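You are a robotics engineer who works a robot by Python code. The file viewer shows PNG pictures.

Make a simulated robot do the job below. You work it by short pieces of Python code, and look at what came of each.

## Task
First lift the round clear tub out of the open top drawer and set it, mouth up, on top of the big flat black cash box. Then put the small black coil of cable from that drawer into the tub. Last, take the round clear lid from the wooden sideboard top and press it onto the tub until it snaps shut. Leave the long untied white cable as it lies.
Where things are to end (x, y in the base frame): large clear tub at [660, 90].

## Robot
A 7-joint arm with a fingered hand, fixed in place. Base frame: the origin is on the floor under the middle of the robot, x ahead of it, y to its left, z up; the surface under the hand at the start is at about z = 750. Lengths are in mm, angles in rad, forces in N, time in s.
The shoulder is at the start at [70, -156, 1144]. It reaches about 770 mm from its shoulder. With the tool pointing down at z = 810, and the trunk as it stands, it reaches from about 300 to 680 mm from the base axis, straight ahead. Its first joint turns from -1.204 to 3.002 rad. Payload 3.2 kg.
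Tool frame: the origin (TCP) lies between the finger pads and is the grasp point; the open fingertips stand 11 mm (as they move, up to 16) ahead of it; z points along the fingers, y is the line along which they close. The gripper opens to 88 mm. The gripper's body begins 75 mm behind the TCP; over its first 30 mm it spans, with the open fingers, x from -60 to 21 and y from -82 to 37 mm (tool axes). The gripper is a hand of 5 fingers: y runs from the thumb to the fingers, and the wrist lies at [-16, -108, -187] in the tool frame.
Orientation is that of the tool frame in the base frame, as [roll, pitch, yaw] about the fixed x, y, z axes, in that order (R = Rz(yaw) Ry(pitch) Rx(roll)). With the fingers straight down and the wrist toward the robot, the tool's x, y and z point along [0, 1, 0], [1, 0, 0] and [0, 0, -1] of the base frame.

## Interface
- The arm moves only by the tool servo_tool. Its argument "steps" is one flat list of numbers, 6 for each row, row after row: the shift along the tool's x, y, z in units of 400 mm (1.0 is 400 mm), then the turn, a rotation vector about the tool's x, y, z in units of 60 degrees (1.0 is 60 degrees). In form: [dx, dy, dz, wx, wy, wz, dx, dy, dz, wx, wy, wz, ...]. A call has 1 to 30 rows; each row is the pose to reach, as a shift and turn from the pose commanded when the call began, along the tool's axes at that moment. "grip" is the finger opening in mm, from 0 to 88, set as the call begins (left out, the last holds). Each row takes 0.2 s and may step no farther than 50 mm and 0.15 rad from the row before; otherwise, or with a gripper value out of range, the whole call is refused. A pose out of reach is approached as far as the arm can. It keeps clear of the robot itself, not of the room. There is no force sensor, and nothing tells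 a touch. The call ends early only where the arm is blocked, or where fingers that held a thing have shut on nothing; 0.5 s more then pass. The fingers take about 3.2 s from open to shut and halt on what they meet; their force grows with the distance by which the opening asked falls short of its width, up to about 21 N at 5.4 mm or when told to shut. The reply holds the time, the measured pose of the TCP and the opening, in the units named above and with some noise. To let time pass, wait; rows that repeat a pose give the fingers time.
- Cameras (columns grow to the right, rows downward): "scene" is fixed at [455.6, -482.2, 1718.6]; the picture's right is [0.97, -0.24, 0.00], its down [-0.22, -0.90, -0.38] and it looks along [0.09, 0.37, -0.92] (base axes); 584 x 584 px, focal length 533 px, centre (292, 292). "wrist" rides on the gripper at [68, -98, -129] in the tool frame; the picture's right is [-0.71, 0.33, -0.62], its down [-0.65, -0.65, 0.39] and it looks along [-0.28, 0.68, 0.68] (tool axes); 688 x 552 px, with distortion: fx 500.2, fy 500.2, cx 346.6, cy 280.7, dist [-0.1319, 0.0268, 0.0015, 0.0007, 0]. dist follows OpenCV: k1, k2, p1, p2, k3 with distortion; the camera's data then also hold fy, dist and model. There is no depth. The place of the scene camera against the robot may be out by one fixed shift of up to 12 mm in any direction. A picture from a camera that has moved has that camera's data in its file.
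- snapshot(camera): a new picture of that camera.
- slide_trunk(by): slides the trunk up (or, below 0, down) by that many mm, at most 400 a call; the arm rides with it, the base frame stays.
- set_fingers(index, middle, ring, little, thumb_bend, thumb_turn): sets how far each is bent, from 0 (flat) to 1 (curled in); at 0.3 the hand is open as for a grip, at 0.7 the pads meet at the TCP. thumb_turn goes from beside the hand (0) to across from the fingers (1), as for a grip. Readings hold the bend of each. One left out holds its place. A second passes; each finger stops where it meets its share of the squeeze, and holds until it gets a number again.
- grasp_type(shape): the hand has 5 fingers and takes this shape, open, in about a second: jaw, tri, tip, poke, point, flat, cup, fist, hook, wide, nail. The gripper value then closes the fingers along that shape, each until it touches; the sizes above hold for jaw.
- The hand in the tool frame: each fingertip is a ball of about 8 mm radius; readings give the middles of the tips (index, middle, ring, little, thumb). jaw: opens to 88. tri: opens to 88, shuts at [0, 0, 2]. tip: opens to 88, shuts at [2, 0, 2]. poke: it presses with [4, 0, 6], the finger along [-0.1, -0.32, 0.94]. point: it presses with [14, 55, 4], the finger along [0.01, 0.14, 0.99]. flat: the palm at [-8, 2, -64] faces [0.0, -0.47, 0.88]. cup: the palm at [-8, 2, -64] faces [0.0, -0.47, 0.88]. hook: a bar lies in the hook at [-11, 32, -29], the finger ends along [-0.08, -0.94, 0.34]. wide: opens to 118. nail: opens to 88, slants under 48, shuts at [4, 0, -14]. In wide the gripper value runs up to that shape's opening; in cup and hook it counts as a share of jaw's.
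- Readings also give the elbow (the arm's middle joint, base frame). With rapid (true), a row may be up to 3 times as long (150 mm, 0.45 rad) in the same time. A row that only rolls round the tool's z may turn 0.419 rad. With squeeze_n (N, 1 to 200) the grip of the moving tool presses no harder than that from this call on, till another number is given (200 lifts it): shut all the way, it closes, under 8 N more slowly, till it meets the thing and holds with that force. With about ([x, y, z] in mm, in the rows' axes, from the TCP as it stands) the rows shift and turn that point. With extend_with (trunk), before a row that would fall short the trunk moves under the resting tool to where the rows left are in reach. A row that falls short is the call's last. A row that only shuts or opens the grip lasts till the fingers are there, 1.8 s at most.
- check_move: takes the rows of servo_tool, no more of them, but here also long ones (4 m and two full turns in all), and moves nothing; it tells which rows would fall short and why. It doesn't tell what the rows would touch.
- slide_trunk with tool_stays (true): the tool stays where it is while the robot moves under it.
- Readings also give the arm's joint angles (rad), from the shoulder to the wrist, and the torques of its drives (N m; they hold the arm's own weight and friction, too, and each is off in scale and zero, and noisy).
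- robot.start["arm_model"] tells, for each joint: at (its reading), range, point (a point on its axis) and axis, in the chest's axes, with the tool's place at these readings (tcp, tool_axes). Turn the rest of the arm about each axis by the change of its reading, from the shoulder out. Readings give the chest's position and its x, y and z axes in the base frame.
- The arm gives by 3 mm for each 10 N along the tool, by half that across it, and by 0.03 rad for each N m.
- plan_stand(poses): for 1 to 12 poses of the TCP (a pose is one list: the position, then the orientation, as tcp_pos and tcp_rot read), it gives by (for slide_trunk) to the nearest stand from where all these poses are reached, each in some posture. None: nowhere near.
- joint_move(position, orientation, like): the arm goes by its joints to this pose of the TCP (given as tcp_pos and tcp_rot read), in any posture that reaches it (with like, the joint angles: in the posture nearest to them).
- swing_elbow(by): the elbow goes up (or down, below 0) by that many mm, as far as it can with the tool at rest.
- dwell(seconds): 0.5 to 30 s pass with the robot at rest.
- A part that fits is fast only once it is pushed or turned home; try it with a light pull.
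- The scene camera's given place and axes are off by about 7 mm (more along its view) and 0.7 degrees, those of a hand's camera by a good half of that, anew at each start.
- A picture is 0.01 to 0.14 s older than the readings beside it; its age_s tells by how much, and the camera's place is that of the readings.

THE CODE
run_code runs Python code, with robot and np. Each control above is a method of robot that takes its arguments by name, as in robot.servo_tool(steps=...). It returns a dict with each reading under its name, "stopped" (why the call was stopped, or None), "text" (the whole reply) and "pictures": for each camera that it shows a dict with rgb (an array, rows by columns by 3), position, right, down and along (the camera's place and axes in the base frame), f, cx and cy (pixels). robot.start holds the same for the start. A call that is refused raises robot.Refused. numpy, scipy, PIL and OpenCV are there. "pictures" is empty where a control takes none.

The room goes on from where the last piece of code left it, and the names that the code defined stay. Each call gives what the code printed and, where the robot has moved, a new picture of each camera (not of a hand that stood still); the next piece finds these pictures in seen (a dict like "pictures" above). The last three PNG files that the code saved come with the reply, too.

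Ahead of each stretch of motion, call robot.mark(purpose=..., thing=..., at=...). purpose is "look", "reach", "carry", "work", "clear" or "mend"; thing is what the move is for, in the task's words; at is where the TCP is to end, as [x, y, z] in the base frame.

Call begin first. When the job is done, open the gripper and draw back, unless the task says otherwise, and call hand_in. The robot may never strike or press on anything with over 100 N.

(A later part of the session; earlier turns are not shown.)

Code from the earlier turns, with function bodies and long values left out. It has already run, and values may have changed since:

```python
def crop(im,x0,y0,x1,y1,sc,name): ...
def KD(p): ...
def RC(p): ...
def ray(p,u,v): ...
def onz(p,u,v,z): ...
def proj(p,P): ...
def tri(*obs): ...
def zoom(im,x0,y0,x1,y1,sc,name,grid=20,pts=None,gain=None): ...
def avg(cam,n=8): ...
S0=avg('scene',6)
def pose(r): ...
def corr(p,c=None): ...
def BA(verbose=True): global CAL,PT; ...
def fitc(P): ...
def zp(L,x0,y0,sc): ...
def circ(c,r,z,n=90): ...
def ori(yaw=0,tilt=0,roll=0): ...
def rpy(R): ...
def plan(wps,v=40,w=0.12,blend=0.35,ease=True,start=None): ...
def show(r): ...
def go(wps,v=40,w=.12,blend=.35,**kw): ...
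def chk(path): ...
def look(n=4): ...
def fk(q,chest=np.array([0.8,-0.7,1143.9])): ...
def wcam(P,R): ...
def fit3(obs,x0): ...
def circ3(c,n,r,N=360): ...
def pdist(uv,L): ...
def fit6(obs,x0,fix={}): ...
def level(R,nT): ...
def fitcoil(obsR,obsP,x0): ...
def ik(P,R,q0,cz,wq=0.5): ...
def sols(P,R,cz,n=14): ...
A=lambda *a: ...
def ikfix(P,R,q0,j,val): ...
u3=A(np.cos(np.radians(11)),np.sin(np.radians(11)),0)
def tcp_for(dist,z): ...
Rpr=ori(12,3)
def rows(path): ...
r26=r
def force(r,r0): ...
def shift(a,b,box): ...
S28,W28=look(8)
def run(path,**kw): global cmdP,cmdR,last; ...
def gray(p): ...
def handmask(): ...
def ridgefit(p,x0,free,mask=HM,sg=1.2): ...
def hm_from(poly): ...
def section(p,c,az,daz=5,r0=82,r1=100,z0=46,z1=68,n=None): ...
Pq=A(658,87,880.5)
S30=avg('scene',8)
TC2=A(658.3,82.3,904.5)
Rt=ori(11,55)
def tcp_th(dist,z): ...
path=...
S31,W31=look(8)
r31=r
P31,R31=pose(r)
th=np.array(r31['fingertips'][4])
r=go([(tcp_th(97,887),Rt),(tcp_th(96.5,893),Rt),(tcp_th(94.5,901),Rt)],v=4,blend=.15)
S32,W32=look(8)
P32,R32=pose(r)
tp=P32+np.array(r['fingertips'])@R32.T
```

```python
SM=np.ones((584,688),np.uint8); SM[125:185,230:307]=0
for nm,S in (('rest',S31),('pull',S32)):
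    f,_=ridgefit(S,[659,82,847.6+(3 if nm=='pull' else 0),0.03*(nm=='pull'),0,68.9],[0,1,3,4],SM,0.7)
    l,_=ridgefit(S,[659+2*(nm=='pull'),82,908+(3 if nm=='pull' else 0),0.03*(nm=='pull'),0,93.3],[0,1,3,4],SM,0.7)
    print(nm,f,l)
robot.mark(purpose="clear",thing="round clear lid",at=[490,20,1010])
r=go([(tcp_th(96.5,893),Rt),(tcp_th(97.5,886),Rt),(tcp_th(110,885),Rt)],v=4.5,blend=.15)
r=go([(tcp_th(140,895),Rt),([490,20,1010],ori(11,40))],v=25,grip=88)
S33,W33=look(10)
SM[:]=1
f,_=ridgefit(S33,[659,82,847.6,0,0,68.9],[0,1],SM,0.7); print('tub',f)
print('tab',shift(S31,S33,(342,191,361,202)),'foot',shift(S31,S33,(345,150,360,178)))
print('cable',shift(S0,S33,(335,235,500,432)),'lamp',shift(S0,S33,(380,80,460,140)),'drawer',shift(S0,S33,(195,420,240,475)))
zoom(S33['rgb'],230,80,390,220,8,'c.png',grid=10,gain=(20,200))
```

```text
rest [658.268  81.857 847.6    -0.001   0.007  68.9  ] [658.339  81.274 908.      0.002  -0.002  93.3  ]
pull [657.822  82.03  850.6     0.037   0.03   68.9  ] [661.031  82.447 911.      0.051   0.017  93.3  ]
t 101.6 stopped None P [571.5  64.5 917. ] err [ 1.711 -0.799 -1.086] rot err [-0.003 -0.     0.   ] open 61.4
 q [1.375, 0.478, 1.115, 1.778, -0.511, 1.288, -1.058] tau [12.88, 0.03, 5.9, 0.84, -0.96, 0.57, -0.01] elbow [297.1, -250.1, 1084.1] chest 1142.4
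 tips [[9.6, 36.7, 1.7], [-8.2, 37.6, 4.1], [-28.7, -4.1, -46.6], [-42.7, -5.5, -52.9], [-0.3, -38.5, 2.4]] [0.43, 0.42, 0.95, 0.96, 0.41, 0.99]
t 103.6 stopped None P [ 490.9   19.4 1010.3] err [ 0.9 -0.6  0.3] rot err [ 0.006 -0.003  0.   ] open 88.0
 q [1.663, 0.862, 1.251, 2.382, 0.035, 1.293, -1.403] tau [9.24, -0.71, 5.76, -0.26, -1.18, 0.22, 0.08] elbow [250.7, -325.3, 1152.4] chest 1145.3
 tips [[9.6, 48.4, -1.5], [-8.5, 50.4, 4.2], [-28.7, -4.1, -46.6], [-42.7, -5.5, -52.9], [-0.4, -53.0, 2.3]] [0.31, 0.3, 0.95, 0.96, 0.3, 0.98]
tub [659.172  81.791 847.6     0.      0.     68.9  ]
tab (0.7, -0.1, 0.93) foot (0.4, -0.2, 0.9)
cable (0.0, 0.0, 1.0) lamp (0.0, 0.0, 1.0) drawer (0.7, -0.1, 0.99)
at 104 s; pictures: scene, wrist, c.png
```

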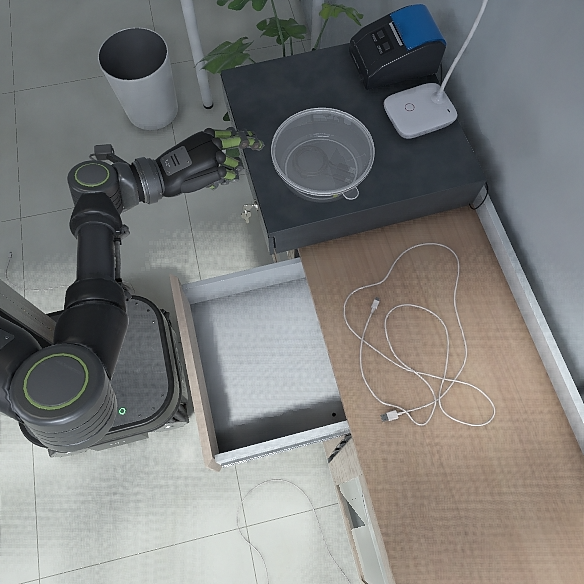

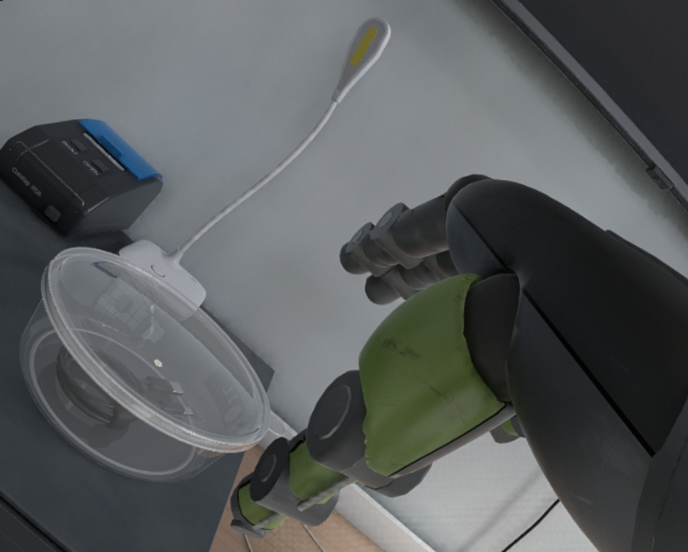

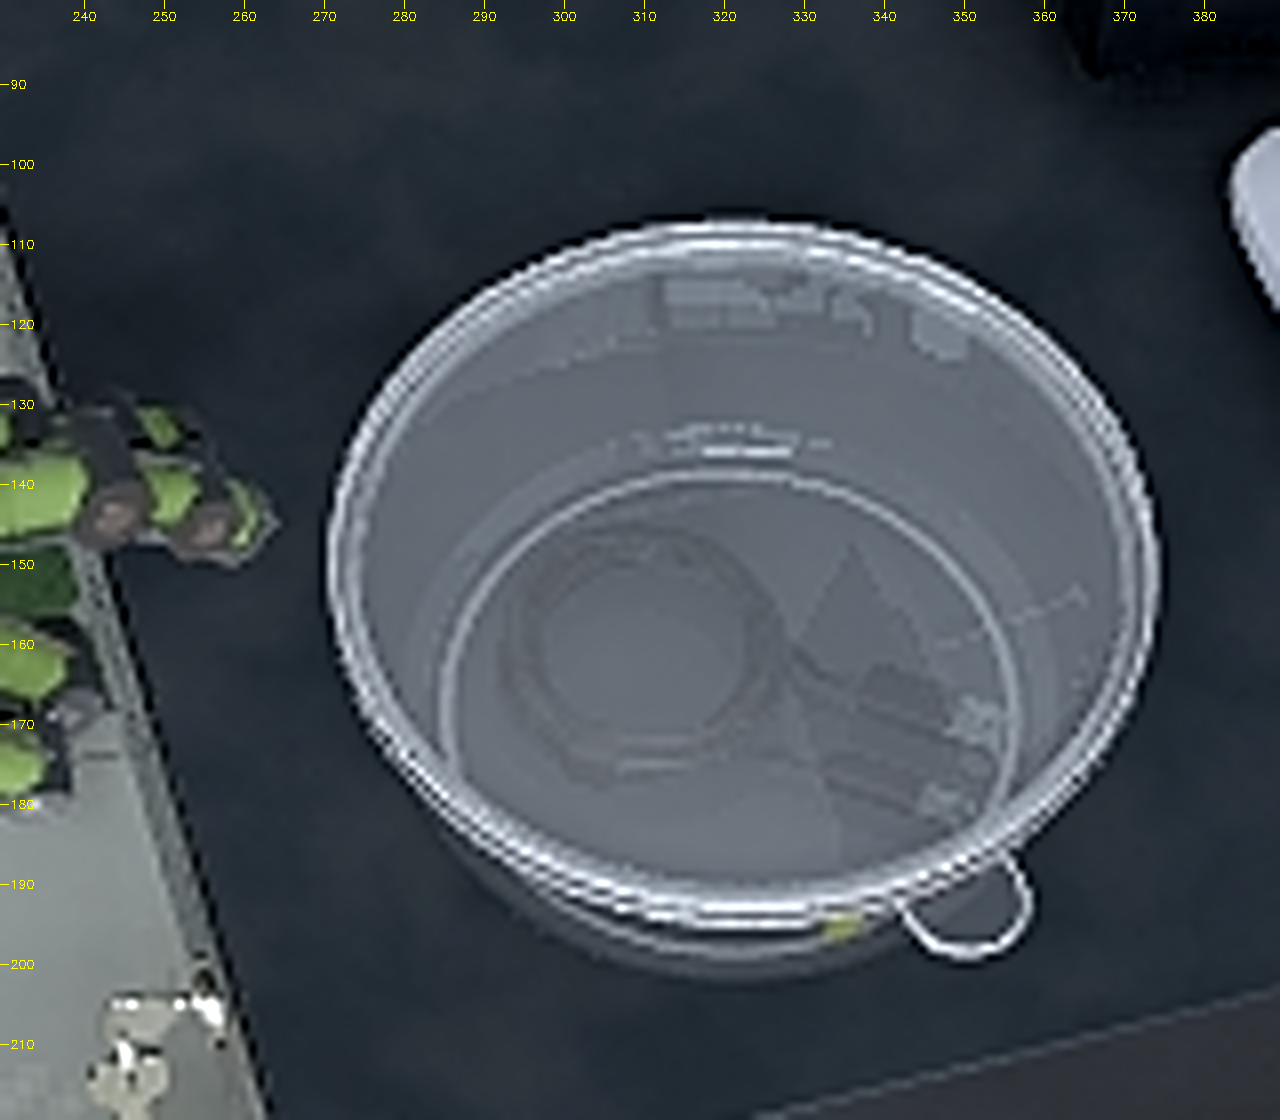

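Request:
hand_in()

```text
Handed in.
```

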